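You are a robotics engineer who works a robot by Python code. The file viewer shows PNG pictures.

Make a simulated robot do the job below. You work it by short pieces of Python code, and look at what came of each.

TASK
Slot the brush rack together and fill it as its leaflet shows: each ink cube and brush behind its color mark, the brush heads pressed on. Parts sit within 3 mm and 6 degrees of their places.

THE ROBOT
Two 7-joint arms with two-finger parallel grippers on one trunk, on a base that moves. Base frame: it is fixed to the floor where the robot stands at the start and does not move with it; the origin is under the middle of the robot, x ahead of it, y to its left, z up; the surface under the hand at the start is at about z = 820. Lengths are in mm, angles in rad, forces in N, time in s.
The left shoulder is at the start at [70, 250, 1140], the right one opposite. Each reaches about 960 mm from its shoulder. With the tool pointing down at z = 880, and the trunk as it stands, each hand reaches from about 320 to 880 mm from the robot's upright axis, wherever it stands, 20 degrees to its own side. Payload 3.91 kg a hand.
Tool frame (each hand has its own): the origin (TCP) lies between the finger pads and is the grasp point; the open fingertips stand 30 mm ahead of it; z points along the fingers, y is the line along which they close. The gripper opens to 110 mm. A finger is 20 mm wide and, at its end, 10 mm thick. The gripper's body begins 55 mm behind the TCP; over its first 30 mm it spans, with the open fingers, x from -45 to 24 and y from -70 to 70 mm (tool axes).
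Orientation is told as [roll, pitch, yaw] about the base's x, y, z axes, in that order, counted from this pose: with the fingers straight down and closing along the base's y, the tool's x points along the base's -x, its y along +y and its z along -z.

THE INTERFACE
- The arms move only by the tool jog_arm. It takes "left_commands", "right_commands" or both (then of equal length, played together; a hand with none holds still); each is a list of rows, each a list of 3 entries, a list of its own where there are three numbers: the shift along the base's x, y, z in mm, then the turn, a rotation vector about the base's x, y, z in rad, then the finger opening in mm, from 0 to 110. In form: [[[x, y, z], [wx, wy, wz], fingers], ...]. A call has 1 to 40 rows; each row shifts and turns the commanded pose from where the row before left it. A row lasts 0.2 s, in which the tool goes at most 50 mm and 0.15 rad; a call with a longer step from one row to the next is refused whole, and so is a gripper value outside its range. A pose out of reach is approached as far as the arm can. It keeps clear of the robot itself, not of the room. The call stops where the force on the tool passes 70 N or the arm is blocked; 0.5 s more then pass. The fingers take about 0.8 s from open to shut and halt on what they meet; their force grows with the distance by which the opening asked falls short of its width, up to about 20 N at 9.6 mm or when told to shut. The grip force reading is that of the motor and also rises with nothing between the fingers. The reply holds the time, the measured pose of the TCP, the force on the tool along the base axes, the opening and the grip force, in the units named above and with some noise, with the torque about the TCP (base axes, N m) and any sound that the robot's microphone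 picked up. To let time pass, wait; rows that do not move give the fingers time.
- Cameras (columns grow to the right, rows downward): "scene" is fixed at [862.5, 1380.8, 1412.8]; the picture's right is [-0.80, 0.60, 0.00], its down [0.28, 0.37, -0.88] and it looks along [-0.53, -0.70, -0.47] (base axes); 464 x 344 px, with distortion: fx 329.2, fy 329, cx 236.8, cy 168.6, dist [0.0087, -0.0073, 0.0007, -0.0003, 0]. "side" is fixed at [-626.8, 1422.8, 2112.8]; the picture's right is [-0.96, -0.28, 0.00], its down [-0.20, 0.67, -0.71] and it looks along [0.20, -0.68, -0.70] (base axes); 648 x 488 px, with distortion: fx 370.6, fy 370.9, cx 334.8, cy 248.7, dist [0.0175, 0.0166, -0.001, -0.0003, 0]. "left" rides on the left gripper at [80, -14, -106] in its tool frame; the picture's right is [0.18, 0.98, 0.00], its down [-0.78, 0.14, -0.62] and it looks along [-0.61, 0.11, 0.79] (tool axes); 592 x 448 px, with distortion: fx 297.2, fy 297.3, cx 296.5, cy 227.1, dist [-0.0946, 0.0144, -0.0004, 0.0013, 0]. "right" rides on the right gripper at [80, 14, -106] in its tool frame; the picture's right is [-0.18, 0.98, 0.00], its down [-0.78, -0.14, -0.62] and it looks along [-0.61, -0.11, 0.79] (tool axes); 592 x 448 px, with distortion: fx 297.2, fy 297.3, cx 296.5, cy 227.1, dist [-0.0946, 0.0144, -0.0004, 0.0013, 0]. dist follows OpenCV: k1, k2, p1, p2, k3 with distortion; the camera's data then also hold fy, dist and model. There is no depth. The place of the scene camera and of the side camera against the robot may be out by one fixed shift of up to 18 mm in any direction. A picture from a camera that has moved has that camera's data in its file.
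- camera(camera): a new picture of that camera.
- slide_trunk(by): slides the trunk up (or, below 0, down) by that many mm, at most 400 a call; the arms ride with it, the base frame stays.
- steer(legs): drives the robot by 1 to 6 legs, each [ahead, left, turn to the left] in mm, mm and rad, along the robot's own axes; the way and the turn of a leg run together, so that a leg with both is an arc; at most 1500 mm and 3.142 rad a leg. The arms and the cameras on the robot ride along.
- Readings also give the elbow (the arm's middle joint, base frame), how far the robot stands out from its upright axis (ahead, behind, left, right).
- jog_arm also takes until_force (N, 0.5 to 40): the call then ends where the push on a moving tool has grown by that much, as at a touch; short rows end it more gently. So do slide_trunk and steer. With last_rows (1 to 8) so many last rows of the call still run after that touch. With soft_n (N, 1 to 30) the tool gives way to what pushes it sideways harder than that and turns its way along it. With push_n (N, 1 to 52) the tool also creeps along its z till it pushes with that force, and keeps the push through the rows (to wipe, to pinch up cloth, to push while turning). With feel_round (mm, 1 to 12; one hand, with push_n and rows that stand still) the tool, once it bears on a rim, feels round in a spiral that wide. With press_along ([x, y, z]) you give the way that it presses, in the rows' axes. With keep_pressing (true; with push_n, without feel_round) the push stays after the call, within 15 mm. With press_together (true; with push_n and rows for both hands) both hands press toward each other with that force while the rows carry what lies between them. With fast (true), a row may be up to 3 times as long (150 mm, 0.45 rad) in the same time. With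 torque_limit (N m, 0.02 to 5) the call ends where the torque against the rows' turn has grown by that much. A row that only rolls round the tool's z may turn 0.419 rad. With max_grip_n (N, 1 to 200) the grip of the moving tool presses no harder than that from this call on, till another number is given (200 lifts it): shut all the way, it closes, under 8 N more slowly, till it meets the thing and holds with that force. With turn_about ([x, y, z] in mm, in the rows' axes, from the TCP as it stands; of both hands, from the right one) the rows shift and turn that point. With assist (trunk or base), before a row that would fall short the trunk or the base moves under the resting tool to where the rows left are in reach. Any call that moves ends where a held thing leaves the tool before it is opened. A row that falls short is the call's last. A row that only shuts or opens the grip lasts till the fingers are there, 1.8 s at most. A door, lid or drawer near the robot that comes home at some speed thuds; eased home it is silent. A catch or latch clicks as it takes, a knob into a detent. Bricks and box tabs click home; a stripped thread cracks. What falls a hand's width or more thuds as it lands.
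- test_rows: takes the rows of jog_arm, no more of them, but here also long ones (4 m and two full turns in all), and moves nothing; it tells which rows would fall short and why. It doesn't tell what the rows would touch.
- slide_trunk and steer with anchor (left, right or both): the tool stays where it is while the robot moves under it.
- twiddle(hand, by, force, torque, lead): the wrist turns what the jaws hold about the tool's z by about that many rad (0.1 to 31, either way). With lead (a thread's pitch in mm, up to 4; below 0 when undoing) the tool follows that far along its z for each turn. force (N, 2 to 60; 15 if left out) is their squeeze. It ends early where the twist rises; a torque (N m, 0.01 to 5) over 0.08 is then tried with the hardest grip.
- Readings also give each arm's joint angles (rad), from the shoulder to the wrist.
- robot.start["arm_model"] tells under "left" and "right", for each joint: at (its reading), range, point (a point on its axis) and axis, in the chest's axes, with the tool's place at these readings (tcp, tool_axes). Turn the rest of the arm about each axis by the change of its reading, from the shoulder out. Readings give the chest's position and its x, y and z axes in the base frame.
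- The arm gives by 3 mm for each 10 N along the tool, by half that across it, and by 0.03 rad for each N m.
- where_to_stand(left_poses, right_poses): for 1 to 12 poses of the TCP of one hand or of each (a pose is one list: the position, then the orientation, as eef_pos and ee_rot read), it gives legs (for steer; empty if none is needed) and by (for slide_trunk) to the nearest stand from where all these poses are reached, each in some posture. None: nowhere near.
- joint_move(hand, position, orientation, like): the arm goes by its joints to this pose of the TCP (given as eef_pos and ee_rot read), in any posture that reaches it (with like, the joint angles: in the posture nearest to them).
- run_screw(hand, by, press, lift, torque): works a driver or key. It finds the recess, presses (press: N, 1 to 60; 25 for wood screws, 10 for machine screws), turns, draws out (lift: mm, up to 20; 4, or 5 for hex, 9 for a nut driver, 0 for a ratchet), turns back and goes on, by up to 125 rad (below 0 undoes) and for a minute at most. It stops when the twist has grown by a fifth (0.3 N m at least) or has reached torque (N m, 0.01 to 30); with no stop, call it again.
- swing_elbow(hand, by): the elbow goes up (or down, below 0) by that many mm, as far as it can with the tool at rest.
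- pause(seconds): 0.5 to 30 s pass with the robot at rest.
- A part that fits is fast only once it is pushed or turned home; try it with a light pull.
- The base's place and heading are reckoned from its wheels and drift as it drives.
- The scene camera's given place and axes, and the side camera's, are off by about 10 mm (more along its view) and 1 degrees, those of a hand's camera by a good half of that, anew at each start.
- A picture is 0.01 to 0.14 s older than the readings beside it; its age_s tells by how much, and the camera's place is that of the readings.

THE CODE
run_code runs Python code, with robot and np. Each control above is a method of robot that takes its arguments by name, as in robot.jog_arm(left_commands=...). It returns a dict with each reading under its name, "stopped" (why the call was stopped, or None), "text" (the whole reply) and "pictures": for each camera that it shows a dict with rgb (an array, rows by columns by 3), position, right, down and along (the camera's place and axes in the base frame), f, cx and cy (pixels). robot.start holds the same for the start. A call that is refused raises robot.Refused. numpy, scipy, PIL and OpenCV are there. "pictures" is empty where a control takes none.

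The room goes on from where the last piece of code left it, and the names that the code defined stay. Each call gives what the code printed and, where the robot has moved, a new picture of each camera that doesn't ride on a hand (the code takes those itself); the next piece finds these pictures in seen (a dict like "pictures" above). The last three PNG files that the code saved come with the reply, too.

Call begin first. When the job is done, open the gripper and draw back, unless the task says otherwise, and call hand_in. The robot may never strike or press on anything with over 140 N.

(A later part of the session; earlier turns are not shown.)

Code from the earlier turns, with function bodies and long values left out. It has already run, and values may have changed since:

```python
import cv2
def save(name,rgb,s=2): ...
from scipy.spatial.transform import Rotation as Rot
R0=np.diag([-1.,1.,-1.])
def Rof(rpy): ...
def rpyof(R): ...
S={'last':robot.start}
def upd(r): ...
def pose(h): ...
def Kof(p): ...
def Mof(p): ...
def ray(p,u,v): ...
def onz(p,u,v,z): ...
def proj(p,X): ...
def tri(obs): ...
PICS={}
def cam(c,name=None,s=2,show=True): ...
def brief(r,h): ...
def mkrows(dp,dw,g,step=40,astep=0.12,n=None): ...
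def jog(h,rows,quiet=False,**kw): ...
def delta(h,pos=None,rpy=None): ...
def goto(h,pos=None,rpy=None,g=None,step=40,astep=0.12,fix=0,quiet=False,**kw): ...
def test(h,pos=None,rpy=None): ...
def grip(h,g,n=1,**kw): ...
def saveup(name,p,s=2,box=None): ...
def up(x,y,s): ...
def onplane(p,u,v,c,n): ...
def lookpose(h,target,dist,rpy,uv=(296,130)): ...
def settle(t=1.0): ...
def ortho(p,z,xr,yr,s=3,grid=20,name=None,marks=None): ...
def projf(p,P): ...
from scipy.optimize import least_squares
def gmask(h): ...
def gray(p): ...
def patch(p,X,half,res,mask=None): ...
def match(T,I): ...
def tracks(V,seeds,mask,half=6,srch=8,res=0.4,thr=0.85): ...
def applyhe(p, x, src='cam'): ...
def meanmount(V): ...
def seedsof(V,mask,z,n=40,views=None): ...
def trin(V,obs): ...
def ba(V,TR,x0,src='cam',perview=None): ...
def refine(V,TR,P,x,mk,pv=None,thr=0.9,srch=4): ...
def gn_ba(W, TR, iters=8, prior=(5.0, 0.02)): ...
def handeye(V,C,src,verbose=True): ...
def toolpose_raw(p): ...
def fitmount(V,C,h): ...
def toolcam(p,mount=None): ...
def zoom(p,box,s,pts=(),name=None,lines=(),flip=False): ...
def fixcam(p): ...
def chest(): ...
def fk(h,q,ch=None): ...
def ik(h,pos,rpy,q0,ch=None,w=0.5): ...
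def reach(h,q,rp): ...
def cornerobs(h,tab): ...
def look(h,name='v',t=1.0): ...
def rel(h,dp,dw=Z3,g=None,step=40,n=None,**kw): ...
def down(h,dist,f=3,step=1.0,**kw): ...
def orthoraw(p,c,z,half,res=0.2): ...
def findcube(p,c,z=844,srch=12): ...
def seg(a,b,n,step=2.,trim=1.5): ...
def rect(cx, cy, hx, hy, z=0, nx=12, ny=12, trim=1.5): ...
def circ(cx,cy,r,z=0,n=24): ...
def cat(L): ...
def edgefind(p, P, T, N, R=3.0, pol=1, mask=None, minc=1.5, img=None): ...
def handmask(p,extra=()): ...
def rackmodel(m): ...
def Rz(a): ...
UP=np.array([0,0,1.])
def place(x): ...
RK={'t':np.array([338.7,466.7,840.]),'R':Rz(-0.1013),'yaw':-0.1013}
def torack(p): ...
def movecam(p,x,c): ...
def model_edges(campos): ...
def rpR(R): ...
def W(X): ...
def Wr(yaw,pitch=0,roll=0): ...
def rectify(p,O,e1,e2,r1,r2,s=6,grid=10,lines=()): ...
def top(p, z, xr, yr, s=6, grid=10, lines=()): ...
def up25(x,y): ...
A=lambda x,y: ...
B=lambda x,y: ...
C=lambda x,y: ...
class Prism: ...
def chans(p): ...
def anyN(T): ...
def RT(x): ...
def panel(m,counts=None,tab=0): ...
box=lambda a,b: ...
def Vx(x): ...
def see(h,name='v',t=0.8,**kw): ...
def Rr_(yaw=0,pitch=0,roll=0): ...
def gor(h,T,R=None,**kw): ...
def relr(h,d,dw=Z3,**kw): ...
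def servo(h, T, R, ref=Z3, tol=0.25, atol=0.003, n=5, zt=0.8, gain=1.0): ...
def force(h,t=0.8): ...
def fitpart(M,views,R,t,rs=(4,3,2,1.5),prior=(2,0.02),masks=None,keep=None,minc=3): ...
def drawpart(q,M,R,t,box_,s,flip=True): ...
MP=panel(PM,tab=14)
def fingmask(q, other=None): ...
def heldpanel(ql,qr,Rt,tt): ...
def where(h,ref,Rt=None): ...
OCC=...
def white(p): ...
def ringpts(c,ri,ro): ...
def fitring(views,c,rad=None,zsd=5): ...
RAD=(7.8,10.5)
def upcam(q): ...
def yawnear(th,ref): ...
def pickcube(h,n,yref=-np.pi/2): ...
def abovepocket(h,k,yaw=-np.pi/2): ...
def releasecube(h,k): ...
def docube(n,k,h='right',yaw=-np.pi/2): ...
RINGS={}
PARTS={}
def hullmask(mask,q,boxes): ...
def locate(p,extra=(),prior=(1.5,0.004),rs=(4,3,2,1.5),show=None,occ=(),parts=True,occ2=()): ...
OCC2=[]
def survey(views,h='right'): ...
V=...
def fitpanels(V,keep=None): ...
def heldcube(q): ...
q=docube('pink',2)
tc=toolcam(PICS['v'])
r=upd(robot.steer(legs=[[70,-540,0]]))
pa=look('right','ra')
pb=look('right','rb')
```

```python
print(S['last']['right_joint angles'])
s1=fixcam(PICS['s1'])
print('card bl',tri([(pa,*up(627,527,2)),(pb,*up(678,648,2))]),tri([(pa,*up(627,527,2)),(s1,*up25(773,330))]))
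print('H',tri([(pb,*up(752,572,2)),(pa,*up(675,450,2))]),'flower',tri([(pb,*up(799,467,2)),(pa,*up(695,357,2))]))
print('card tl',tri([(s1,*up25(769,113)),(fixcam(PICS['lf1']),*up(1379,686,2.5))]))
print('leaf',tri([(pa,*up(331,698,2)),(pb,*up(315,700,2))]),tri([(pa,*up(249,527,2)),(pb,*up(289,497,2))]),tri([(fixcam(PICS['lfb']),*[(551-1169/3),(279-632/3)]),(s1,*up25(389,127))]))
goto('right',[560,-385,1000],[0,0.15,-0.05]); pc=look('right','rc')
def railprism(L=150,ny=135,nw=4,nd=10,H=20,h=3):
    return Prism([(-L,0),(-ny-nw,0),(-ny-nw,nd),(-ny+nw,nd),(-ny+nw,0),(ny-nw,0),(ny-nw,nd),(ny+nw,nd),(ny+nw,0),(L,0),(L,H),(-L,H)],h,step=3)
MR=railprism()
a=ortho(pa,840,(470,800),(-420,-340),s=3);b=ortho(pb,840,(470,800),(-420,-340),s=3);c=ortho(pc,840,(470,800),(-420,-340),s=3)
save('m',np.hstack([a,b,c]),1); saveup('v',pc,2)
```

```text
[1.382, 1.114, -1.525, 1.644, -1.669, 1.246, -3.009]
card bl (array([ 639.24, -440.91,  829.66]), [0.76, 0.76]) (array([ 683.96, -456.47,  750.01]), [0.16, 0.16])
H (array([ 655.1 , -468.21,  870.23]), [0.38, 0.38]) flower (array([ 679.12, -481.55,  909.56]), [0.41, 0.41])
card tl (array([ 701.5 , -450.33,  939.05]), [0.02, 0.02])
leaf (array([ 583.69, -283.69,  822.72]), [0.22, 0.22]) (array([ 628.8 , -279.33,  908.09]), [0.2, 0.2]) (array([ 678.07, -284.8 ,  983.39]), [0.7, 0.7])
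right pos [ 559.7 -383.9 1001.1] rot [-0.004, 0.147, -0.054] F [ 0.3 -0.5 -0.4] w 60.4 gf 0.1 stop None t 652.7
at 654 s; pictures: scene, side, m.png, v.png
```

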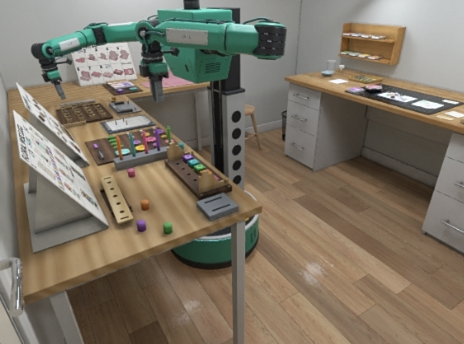

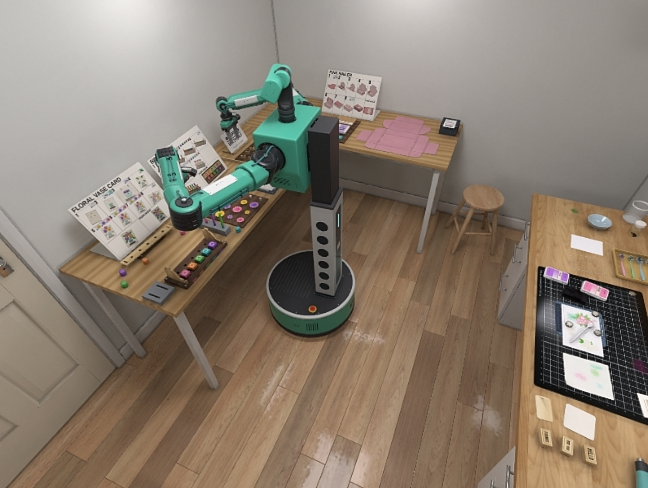

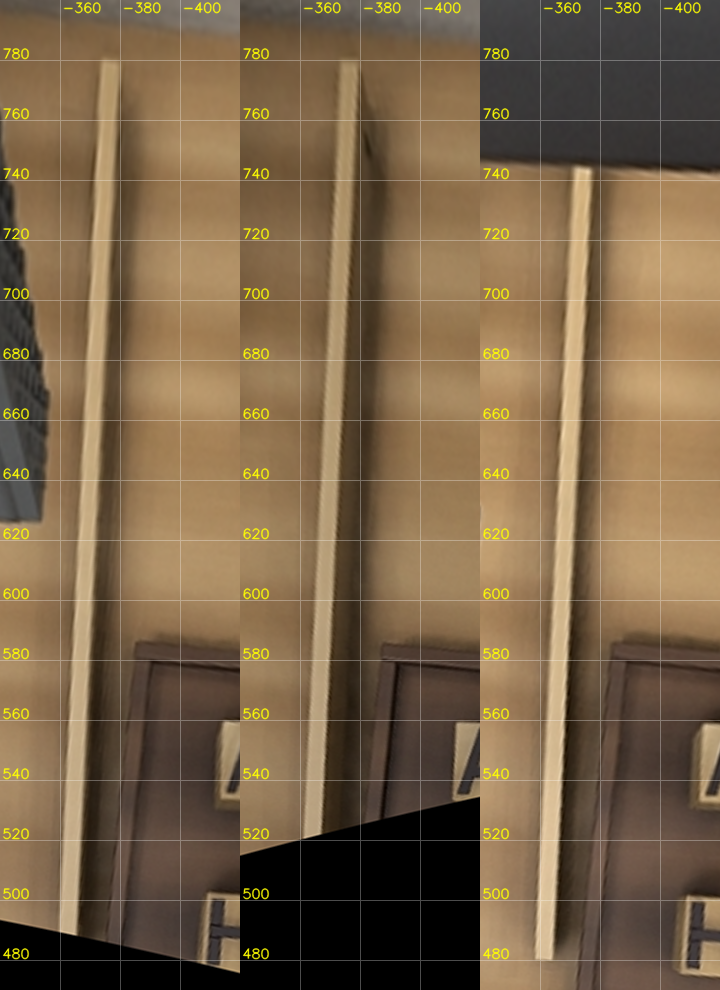

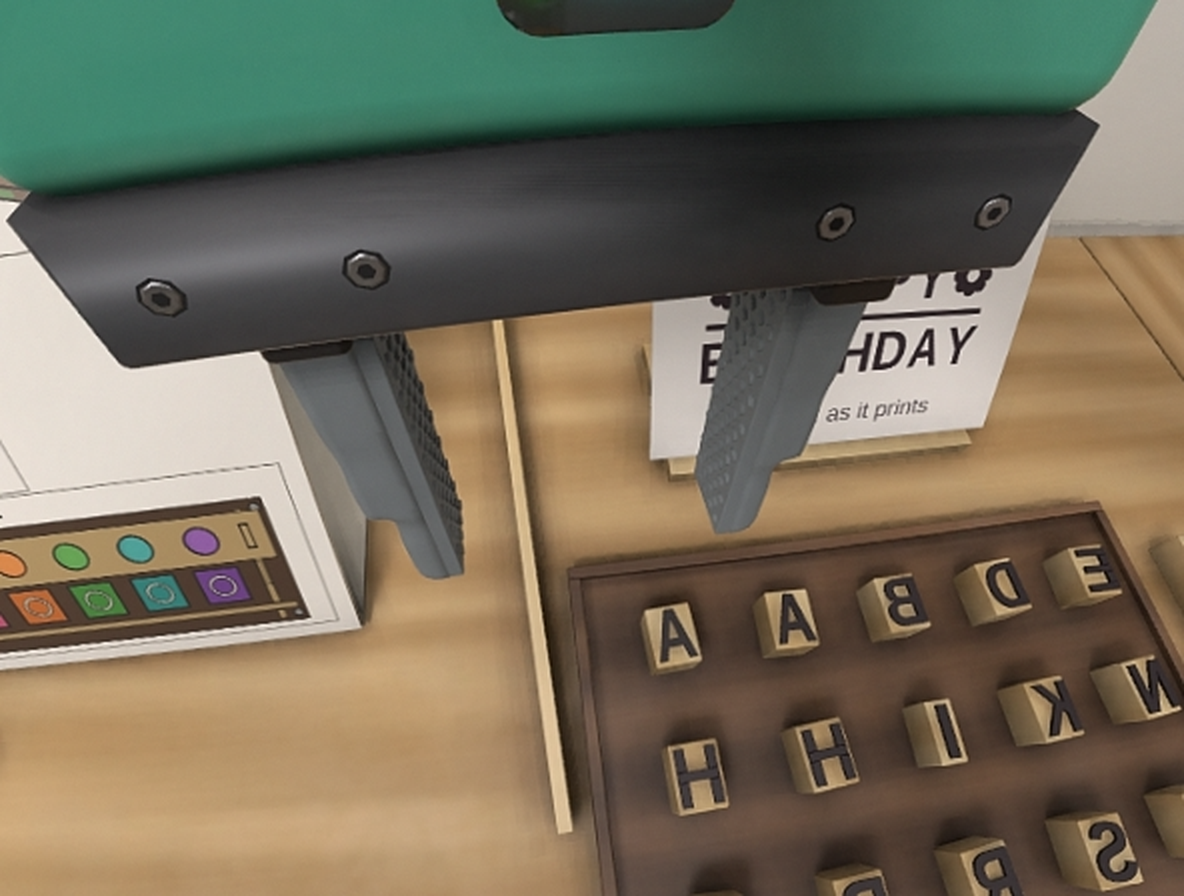

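```python
topk=MR.P[:,2]>19.9
Rrail,trail=fitpart(MR,[pa,pc],Rz(-0.05),np.array([630,-369,820.]),prior=(2,2,0.2,0.001,0.001,0.02),masks=[handmask(pa),handmask(pc)],keep=[topk]*2); print(trail,Rot.from_matrix(Rrail).as_rotvec())
rp=[0,0,-0.05]
goto('right',[trail[0],trail[1],960],rp,g=30,quiet=True); goto('right',[trail[0],trail[1],890],rp,step=10,until_force=6,quiet=True)
def railcheck():
    p=look('right','rd'); R,t=fitpart(MR,[p],Rrail,trail,prior=(0.1,2,0.1,0.001,0.001,0.02),masks=[handmask(p)],keep=[topk])
    e=np.r_[t[:2],862]-p['T']; w=Rot.from_matrix(R@R0@p['R'].T).as_rotvec(); print(e,w*1000); return p,e,w
p,e,w=railcheck(); rel('right',e+[0,0,4],w,step=4,until_force=4,quiet=True)
p,e,w=railcheck(); rel('right',e,step=1.5,until_force=4,quiet=True)
p,e,w=railcheck(); saveup('v',p,2)
```

```text
part fit [(194, 108), (167, 125)] dx [-0.12 -0.08 -0.35] dw [-0.01 -0.34 -2.03] sd [0.15 0.04 0.19 1.   0.98 0.3 ]
[ 629.88 -369.08  819.65] [-0.   -0.   -0.05]
  part fit [(116, 115)] dx [ 0.    0.09 -0.02] dw [ 0.02 -0.03  2.21] sd [0.1  0.03 0.1  1.   1.   0.37]
[  0.54  -0.11 -29.63] [4.38 2.12 4.8 ]
  part fit [(96, 96)] dx [-0.   -0.7  -0.04] dw [ 0.05 -0.09  2.12] sd [0.1  0.03 0.1  1.   1.   0.48]
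[-0.2  -0.19 -3.57] [4.71 1.93 4.32]
  part fit [(93, 93)] dx [ 0.    0.06 -0.05] dw [ 0.05 -0.1   2.78] sd [0.1  0.03 0.1  1.   1.   0.49]
[0.19 0.28 0.57] [5.03 1.02 4.37]
at 664 s; pictures: scene, side, v.png
```

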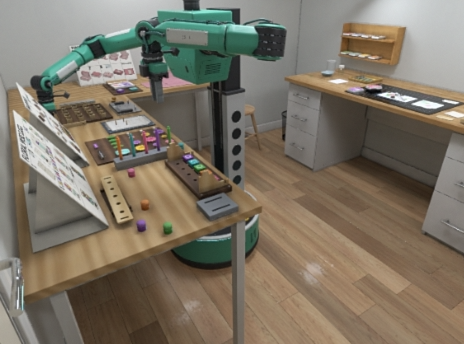

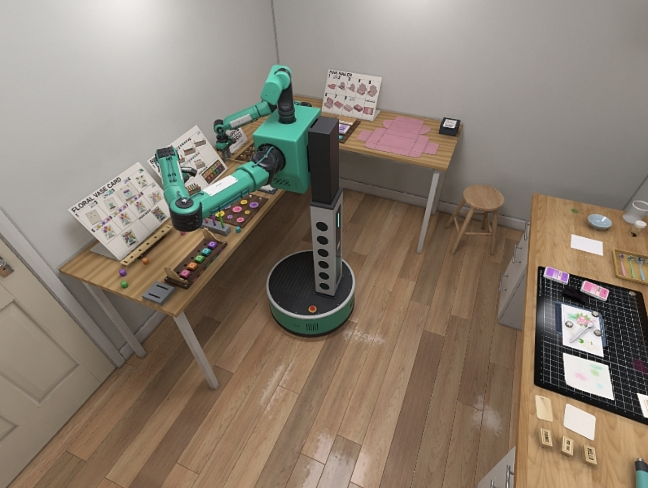

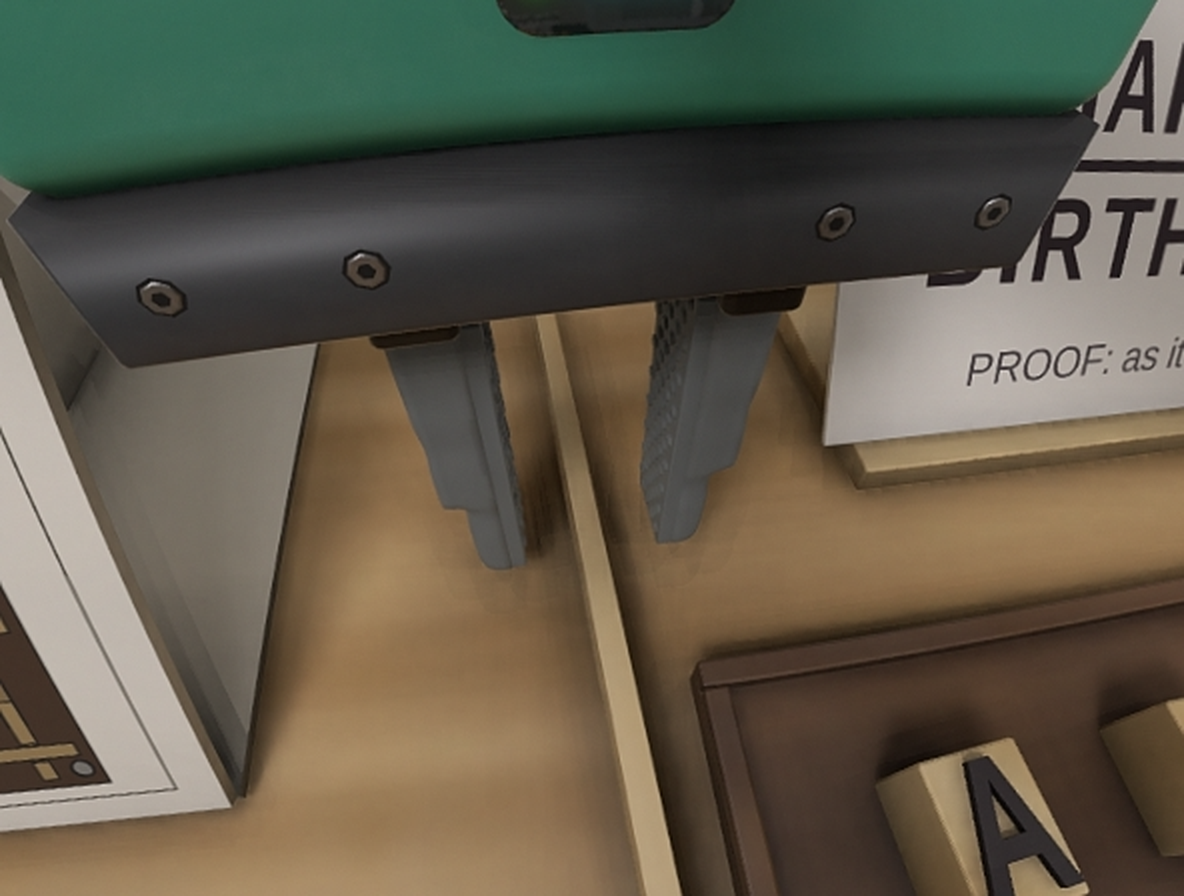

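```python
grip('right',12,max_grip_n=20); grip('right',0); grip('right',0,2)
p=look('right','rg0'); print(p['T']); Tg,Rg=p['T'],p['R']
rel('right',[0,0,10],step=1.5,until_force=6); p=look('right','rg1')
rel('right',[0,0,60],step=6); p2=look('right','rg2'); print(force('right'))
save('m',np.hstack([zoom(PICS[n],(200,0,380,300),2.6,flip=True) for n in('rg0','rg1','rg2')]),1)
```

```text
right pos [ 628.8 -370.3  861.7] rot [-0.005, 0.0, -0.053] F [-0.4 -0.6  0.1] w 11.4 gf 0.0 stop None t 665.0
right pos [ 628.4 -370.2  861.7] rot [-0.005, 0.0, -0.053] F [ 0.6 -0.8  0.7] w 5.3 gf 20.4 stop None t 665.6
right pos [ 628.4 -370.3  861.7] rot [-0.006, 0.002, -0.054] F [-0.8 -0.2 -0.3] w 5.3 gf 19.8 stop None t 666.1
[ 628.85 -370.21  861.98]
right pos [ 628.2 -369.4  873. ] rot [-0.006, 0.0, -0.054] F [ 0.  -0.3  0.5] w 5.3 gf 20.1 stop None t 668.9
right pos [ 629.8 -369.9  923.9] rot [-0.006, 0.0, -0.054] F [-1.2  0.   0.1] w 0.0 gf 16.4 stop stopped in row 10 (right hand): the held thing left the tool; the commanded pose is now the measured one t 672.4
[-0.01 -0.01  0.49]
at 674 s; pictures: scene, side, m.png
```

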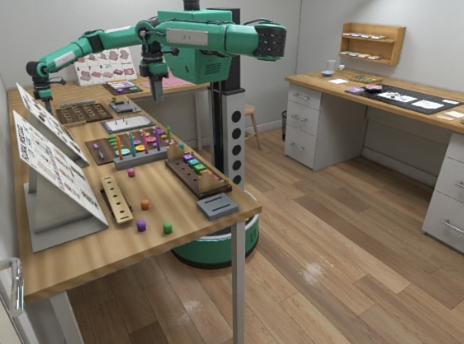

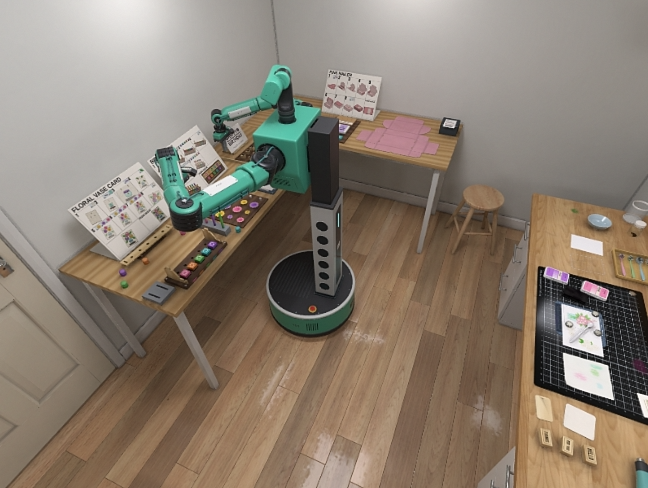

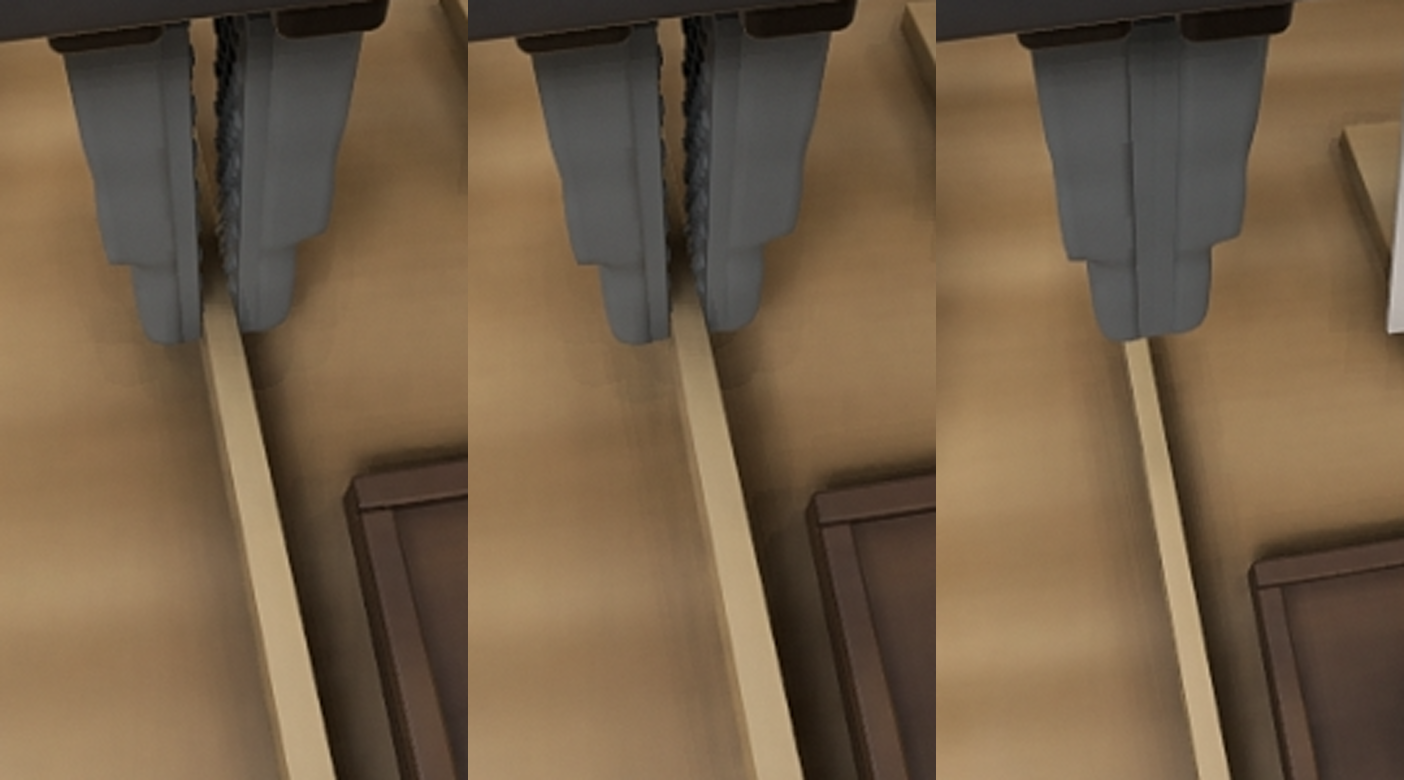

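```python
print(S['last']['text'])
goto('right',[560,-385,1000],[0,0.15,-0.05],g=60,quiet=True); pc=look('right','rc')
goto('right',[560,-400,1010],[0,0,-0.05],quiet=True); pa=look('right','ra')
a=ortho(pa,840,(470,800),(-420,-340),s=3);c=ortho(pc,840,(470,800),(-420,-340),s=3)
save('m',np.hstack([a,c]),1); saveup('v',pc,2)
for n in('rg0','rg1'):
    p=PICS[n]; R,t=fitpart(MR,[p],p['R']@Rg.T@Rrail,trail+p['T']-Tg,prior=(0.1,2,5,0.001,0.05,0.02),masks=[handmask(p)],keep=[topk]); print(n,p['T'],t)
```

```text
time_s: 674.2
left_eef_pos: [397.0, 358.1, 1118.2]
left_ee_rot: [0.004, -0.002, -0.012]
left_force: [0.8, -0.1, 0.0]
left_mean force: [0.1, -0.05, -0.05]
left_wrist_torque: [-0.04, 0.02, 0.01]
left_gripper_width: 25.7
left_gripper_force: 0.0
left_joint angles: [1.957, 1.349, -1.808, 2.225, 1.716, -1.628, 0.867]
left_elbow: [140.8, 628.0, 1285.7]
right_eef_pos: [629.7, -369.8, 924.0]
right_ee_rot: [-0.006, 0.0, -0.054]
right_force: [0.1, -0.5, -0.3]
right_mean force: [-0.01, -0.01, 0.49]
right_wrist_torque: [0.01, 0.03, -0.01]
right_gripper_width: 0.0
right_gripper_force: 15.6
right_joint angles: [1.361, 0.84, -1.587, 1.389, -1.686, 1.379, -2.534]
right_elbow: [306.7, -539.2, 1190.3]
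trunk travel left (down, up): [-685.0, 255.0]
robot x, y, heading: [-33.8, -6.0, -0.01]
stands out: [721.0, 290.0, 712.0, 606.0]
chest position: [-31.2, -4.7, 1248.4]
chest axes: [[1.0, -0.0088, -0.0035], [0.0088, 1.0, -0.0003], [0.0035, 0.0003, 1.0]]
  part fit [(42, 42)] dx [-0.   -1.53 -1.71] dw [ 0.01 -9.36  0.31] sd [ 0.1   0.22  1.79  1.   31.8   3.47]
rg0 [ 628.85 -370.21  861.98] [ 629.88 -370.61  817.94]
  part fit [(42, 42)] dx [-0.   -1.52 -1.97] dw [ 0.01 -5.11 -0.42] sd [ 0.1   0.22  1.81  1.   31.71  3.42]
rg1 [ 629.24 -369.49  873.14] [ 630.27 -369.88  828.85]
at 679 s; pictures: scene, side, m.png, v.png
```

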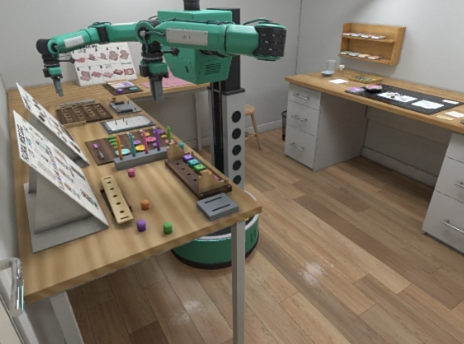

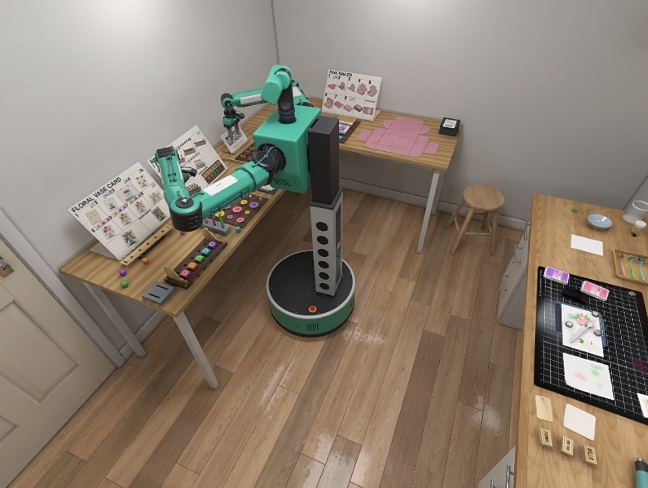

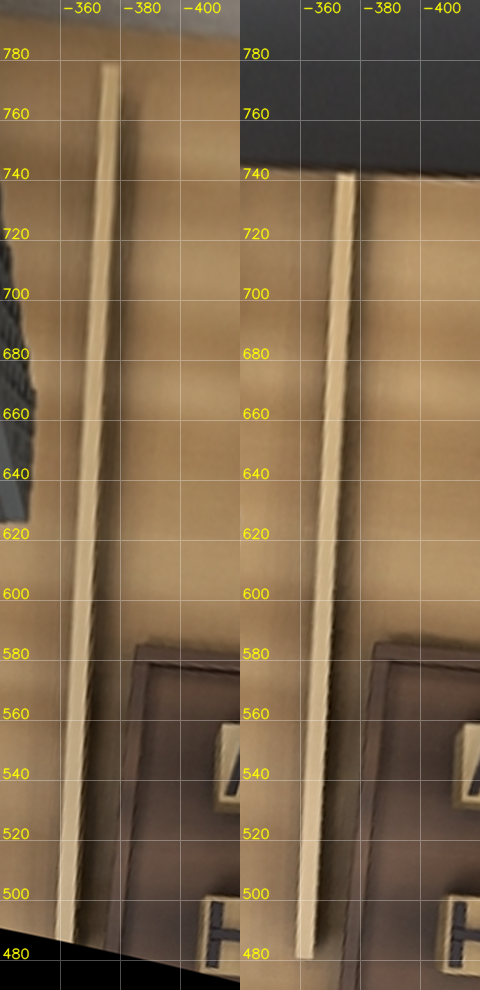

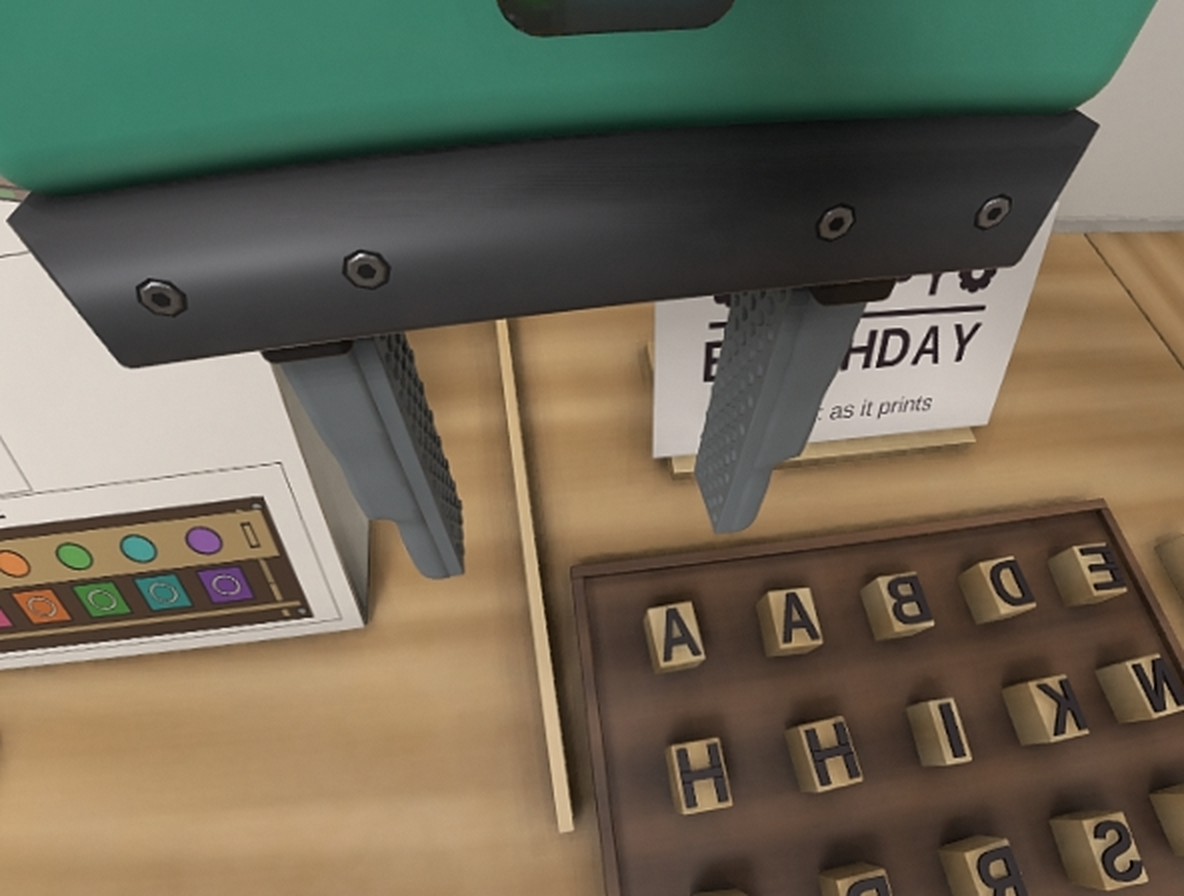

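```python
Rrail,trail=fitpart(MR,[pa,pc],Rz(-0.05),np.array([630,-369,820.]),prior=(2,2,0.2,0.001,0.001,0.02),masks=[handmask(pa),handmask(pc)],keep=[topk]*2); print(trail,Rot.from_matrix(Rrail).as_rotvec())
rp=[0,0,-0.05]
goto('right',[trail[0],trail[1],960],rp,g=30,quiet=True); goto('right',[trail[0],trail[1],885],rp,step=10,until_force=6,quiet=True)
def railcheck():
    p=look('right','rd'); R,t=fitpart(MR,[p],Rrail,trail,prior=(0.1,2,0.1,0.001,0.001,0.02),masks=[handmask(p)],keep=[topk])
    e=np.r_[t[:2],854]-p['T']; w=Rot.from_matrix(R@R0@p['R'].T).as_rotvec(); print(e,w*1000); return p,e,w
p,e,w=railcheck(); rel('right',e+[0,0,4],w,step=4,until_force=4,quiet=True)
p,e,w=railcheck(); rel('right',e,step=1.5,until_force=4,quiet=True)
p,e,w=railcheck()
grip('right',12,max_grip_n=14); grip('right',0); grip('right',0,2)
p=look('right','rg0'); print(p['T']); Tg,Rg=p['T'],p['R']
r=rel('right',[0,0,6],step=1.5,until_force=6); p=look('right','rg1')
for i in range(4):
    if r['stopped']: break
    r=rel('right',[0,0,10],step=5,quiet=True); r=rel('right',[0,0,-10],step=5,quiet=True)
r=settle(15); brief(r,'right'); p=look('right','rg2')
save('m',np.hstack([zoom(PICS[n],(200,0,380,300),2.6,flip=True) for n in('rg0','rg1','rg2')]),1)
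for n in('rg0','rg1','rg2'):
    p=PICS[n]; R,t=fitpart(MR,[p],p['R']@Rg.T@Rrail,p['T']+p['R']@Rg.T@(trail-Tg),prior=(0.1,2,5,0.001,0.05,0.02),masks=[handmask(p)],keep=[topk])
```

```text
part fit [(196, 171), (165, 164)] dx [ 0.24 -0.38  0.34] dw [ 0.02  0.41 -3.55] sd [0.17 0.03 0.19 1.   0.99 0.26]
[ 630.24 -369.38  820.34] [ 0.    0.   -0.05]
  part fit [(112, 110)] dx [-0.   -0.05 -0.03] dw [ 0.03 -0.03 -1.73] sd [0.1  0.03 0.1  1.   1.   0.41]
[ -2.6   -0.17 -34.28] [-0.43 -2.39 -5.61]
  part fit [(90, 86)] dx [ 0.    0.72 -0.06] dw [ 0.06 -0.12 -0.82] sd [0.1  0.03 0.1  1.   1.   0.53]
[-0.56 -0.39 -3.05] [ 0.08 -4.53  2.26]
  part fit [(87, 84)] dx [ 0.    0.15 -0.05] dw [ 0.06 -0.13 -0.68] sd [0.1  0.03 0.1  1.   1.   0.52]
[ 0.16 -0.85 -0.81] [ 0.83 -5.23  2.1 ]
right pos [ 629.5 -368.3  855.3] rot [0.001, -0.002, -0.056] F [ 0.1 -0.3 -0.1] w 11.8 gf 0.1 stop None t 690.7
right pos [ 629.7 -368.3  855.3] rot [-0.001, -0.001, -0.056] F [-0.9 -0.4 -0.6] w 5.5 gf 12.2 stop None t 691.7
right pos [ 629.8 -368.3  855.3] rot [-0.001, -0.001, -0.056] F [-0.8  0.2  0.3] w 5.5 gf 12.4 stop None t 692.2
[ 629.67 -368.11  854.05]
right pos [ 629.5 -368.1  859.6] rot [-0.001, -0.001, -0.056] F [-0.2 -0.1 -1.2] w 5.5 gf 12.4 stop None t 694.5
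right pos [ 630.4 -368.9  861.1] rot [-0.004, 0.0, -0.057] F [-0.9 -1.1 -0.6] w 5.5 gf 12.2 stop None t 716.5
  part fit [(39, 39)] dx [ 0.    1.   -2.86] dw [-0.   -3.01 -2.44] sd [ 0.1   0.21  1.75  1.   31.01  3.29]
  part fit [(40, 40)] dx [ 0.    1.01 -2.82] dw [-0.   -6.21 -2.25] sd [ 0.1   0.22  1.7   1.   30.68  3.35]
  part fit [(39, 39)] dx [ 0.    1.03 -2.71] dw [-0.   -8.06 -2.34] sd [ 0.1   0.22  1.75  1.   31.39  3.37]
at 718 s; pictures: scene, side, m.png
```

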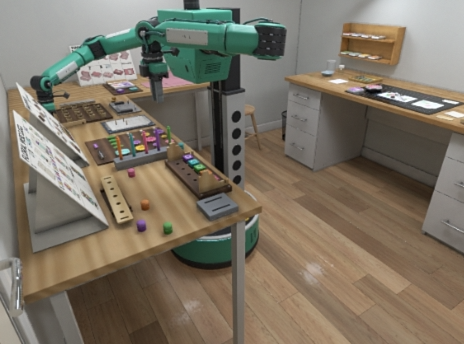

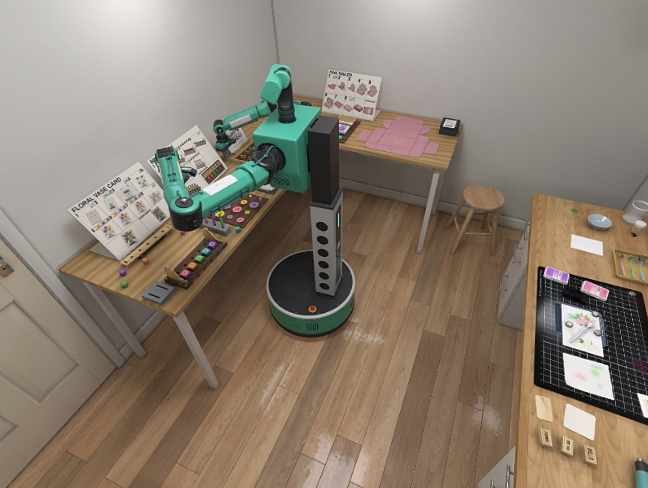

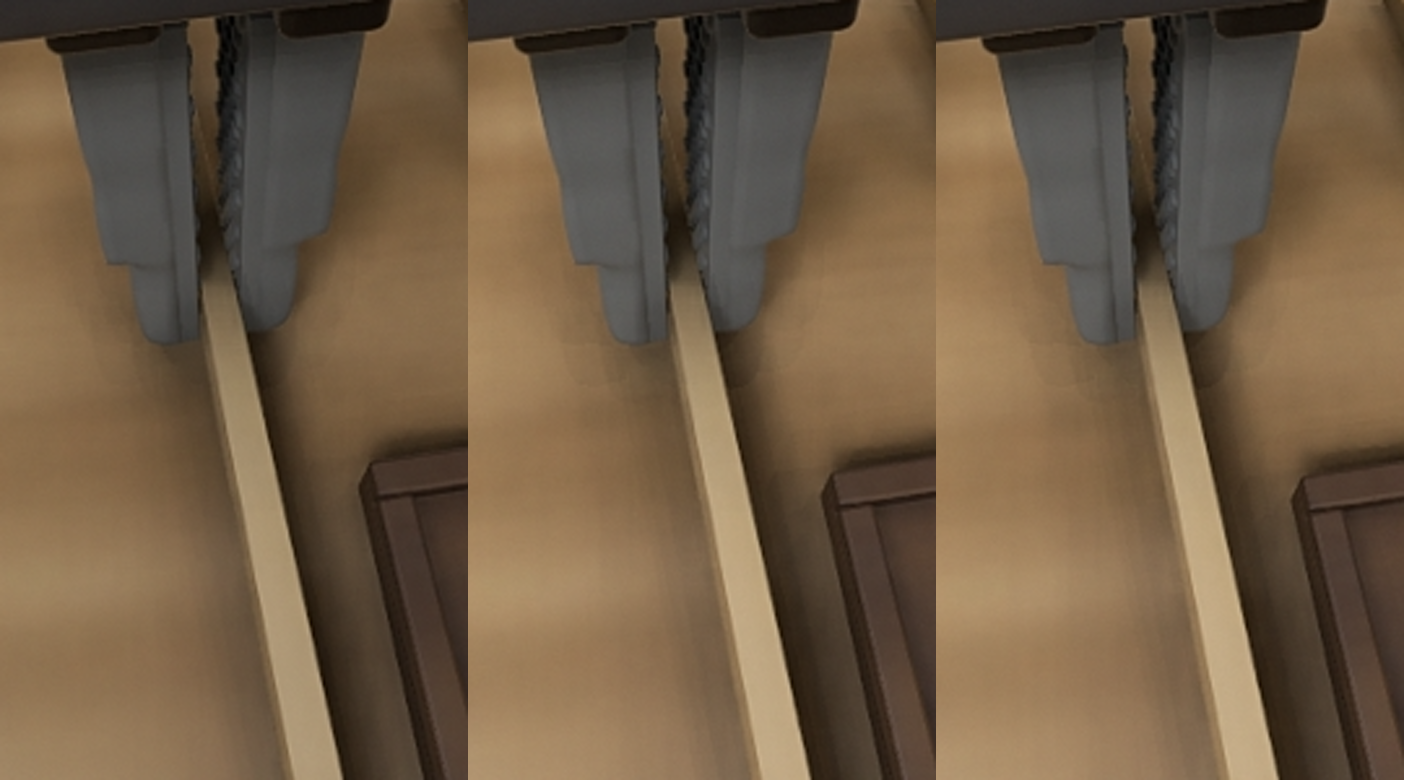

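```python
def railin(n='rg3'):
    p=look('right',n); R,t=fitpart(MR,[p],p['R']@Rg.T@Rrail,p['T']+p['R']@Rg.T@(trail-Tg),prior=(0.1,2,5,0.001,0.05,0.02),masks=[handmask(p)],keep=[topk]); return p
ims=[]
for i in range(4):
    r=rel('right',[0,0,20],step=2,until_force=3); p=railin(); ims.append(zoom(p,(200,0,380,300),2,flip=True))
    if r['stopped']: break
save('m',np.hstack(ims),1)
```

```text
right pos [ 629.6 -369.3  879.2] rot [-0.004, 0.0, -0.057] F [-0.1 -0.4  0.2] w 5.5 gf 12.1 stop None t 719.9
  part fit [(40, 40)] dx [ 0.    1.   -3.39] dw [-0.   -4.78 -1.81] sd [ 0.1   0.22  1.72  1.   30.93  3.43]
right pos [ 628.6 -369.9  900.8] rot [-0.004, 0.0, -0.057] F [ 1.  -0.2 -0.9] w 5.5 gf 11.9 stop None t 723.2
  part fit [(41, 41)] dx [ 0.    0.87 -5.26] dw [-0.    3.82 -1.98] sd [ 0.1   0.22  1.78  1.   31.16  3.45]
right pos [ 629.2 -368.   921.9] rot [-0.004, 0.0, -0.057] F [-0.4  1.2 -0.5] w 5.5 gf 12.4 stop None t 726.6
  part fit [(19, 16)] dx [ 0.    2.38 15.73] dw [ -0.02 134.03 -11.26] sd [ 0.1   0.31  3.26  1.   38.03  3.48]
right pos [ 629.7 -369.9  940.9] rot [-0.004, 0.0, -0.057] F [-0.2  0.1 -0.6] w 5.5 gf 12.3 stop None t 730.0
  part fit [(41, 41)] dx [ 0.    0.79 -6.87] dw [-0.   18.5  -1.77] sd [ 0.1   0.24  1.83  1.   32.3   3.67]
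at 731 s; pictures: scene, side, m.png
```

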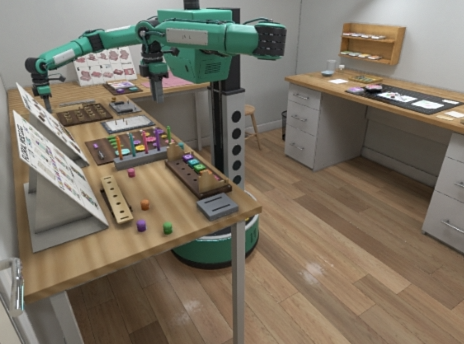

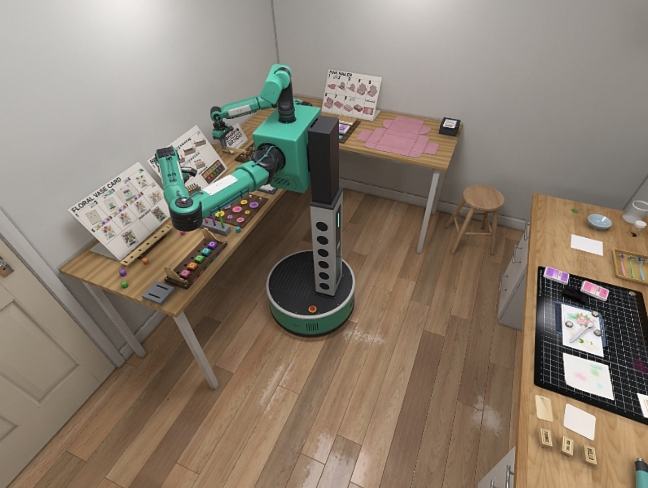

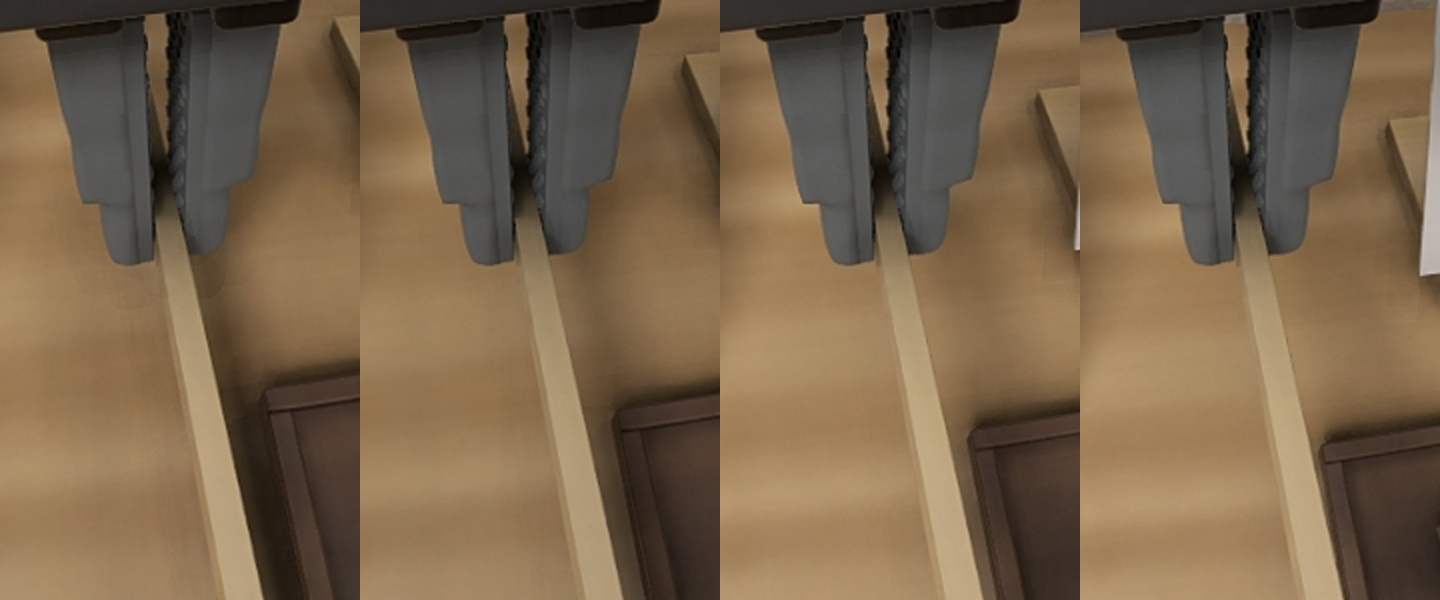

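```python
r=goto('right',[630,-369,1000],step=6,quiet=True)
if not r['stopped']: r=goto('right',[470,-340,1000],step=10,quiet=True)
if not r['stopped']:
    r=goto('right',[470,-200,1000],[0,0,0],step=10)
    rp=[0,-0.7,-1.57]
    if reach('left',[480,-20,1050],rp):
        goto('left',[480,100,1100],rp,g=110,quiet=True); goto('left',[480,-20,1050],rp); pl=look('left','rl'); pr_=look('right','rr',0); saveup('v',pl,2.5,(0,0,592,310))
        Rt=Rg.T@Rz(-0.055); tt=Rg.T@(np.r_[trail[0],Tg[1],820]-Tg); print(tt)
        Rc=pr_['R']@Rt; tc=pr_['T']+pr_['R']@tt
        save('m',rectify(pl,tc+Rc[:,1]*3,Rc[:,0],Rc[:,2],(-160,160),(-20,50),s=4.8,lines=[np.vstack([MR.prof,MR.prof[:1]])]),1)
```

```text
right pos [ 470.3 -198.8  998.5] rot [0.004, -0.004, 0.001] F [ 0.1  0.2 -0.3] w 5.5 gf 12.5 stop None t 740.6
left pos [ 479.5  -22.  1048.7] rot [-0.001, -0.698, -1.567] F [0.4 0.1 0.2] w 109.7 gf 0.1 stop None t 745.9
[-0.55  0.05 34.05]
at 747 s; pictures: scene, side, v.png, m.png
```

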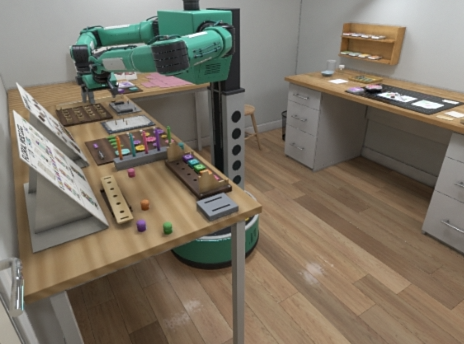

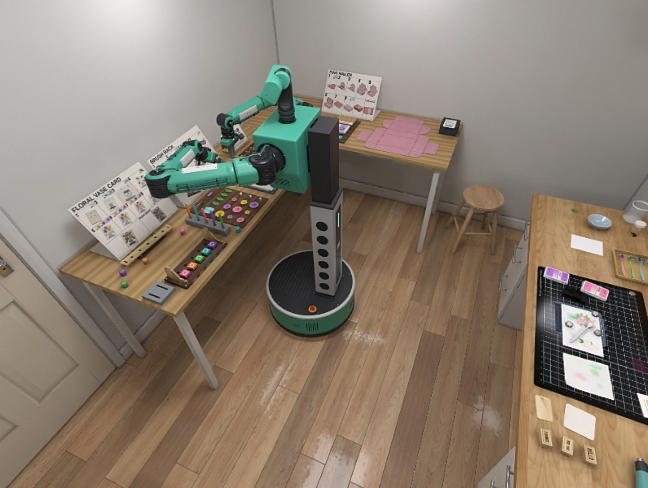

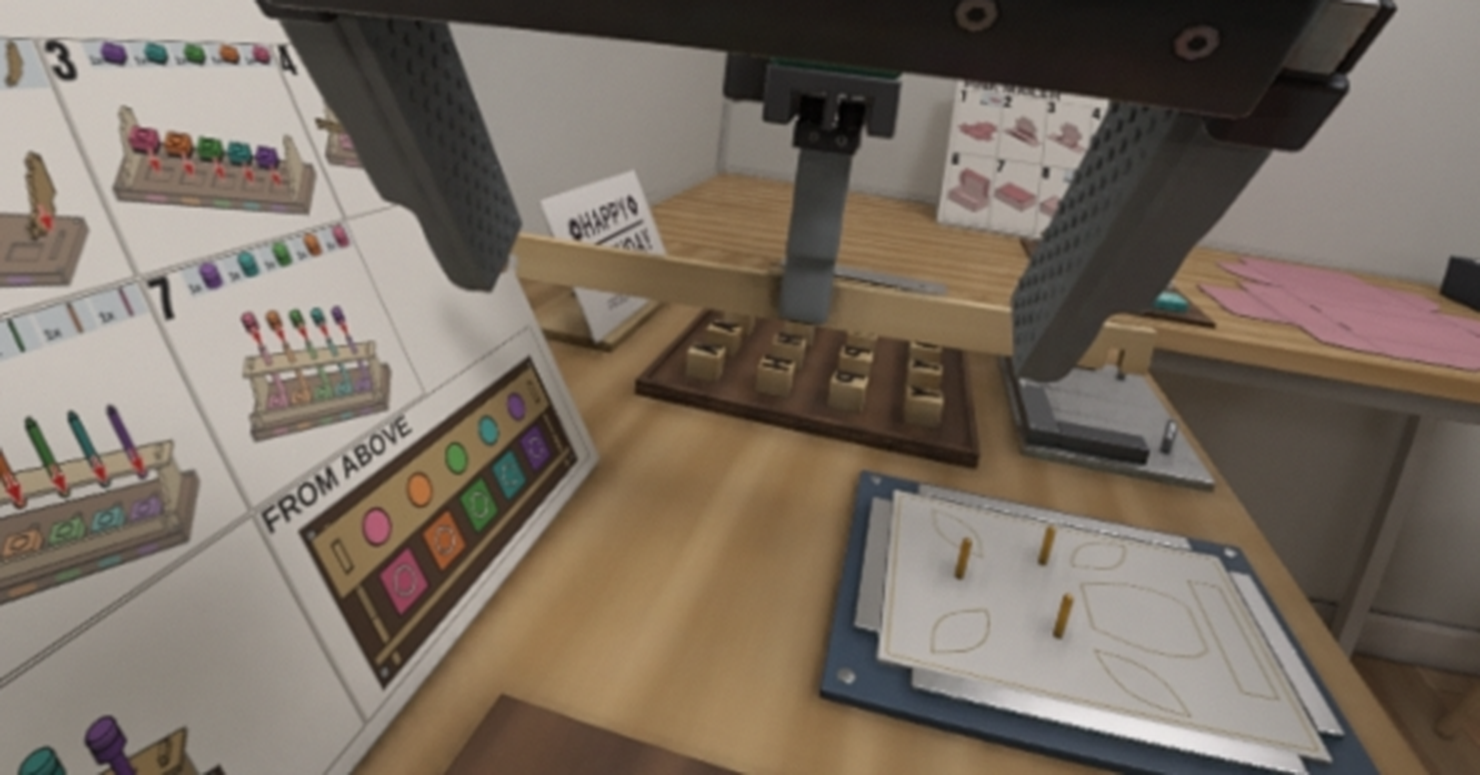

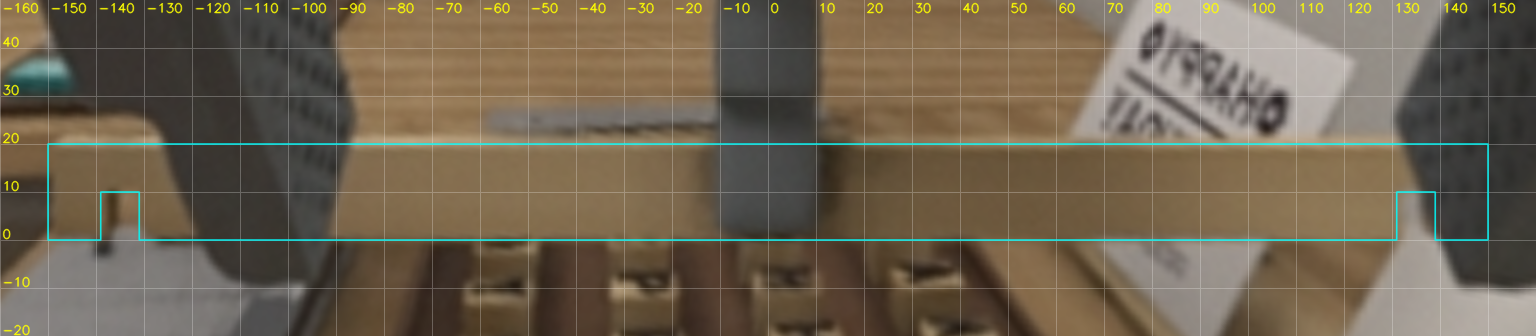

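```python
goto('left',[460,250,1130],[0,-0.2,-0.8],quiet=True); goto('left',[400,380,1130],[0,0,0],quiet=True)
r=goto('right',[440,-250,1030],[0,0,-1.67],step=10,astep=0.06)
if not r['stopped']:
    r=upd(robot.steer(legs=[[-72,520,0.008]])); print(r['stopped'],r['robot x, y, heading'],r['right_eef_pos'],r['left_eef_pos'],r['right_gripper_width'])
    gor('left',[20,90,175],Rr_(0,0.1)); p=look('left')
    q=locate(p,occ=OCC,prior=(6,0.01),rs=(9,7,5,4,3,2,1.5),show='m'); print(q['fit'])
```

```text
right pos [ 440.2 -249.4 1029.1] rot [-0.006, -0.005, -1.666] F [-0.6 -0.2 -0.3] w 5.5 gf 12.1 stop None t 757.1
None [-102.2, 523.9, -0.004] [376.2, 281.8, 1030.8] [332.2, 910.4, 1129.1] 5.5
left pos [ 366.   553.8 1015.4] rot [0.002, 0.101, -0.097] F [-0.3 -1.  -0.3] w 109.7 gf 0.0 stop None t 763.6
{'n': 765, 'good': 730, 'med': 0.09, 'dx': array([-0.24, -4.52,  0.23]), 'dw': array([-0.04,  2.12, -2.71]), 'sd': array([0.11, 0.1 , 0.09])}
at 765 s; pictures: scene, side, m.png
```

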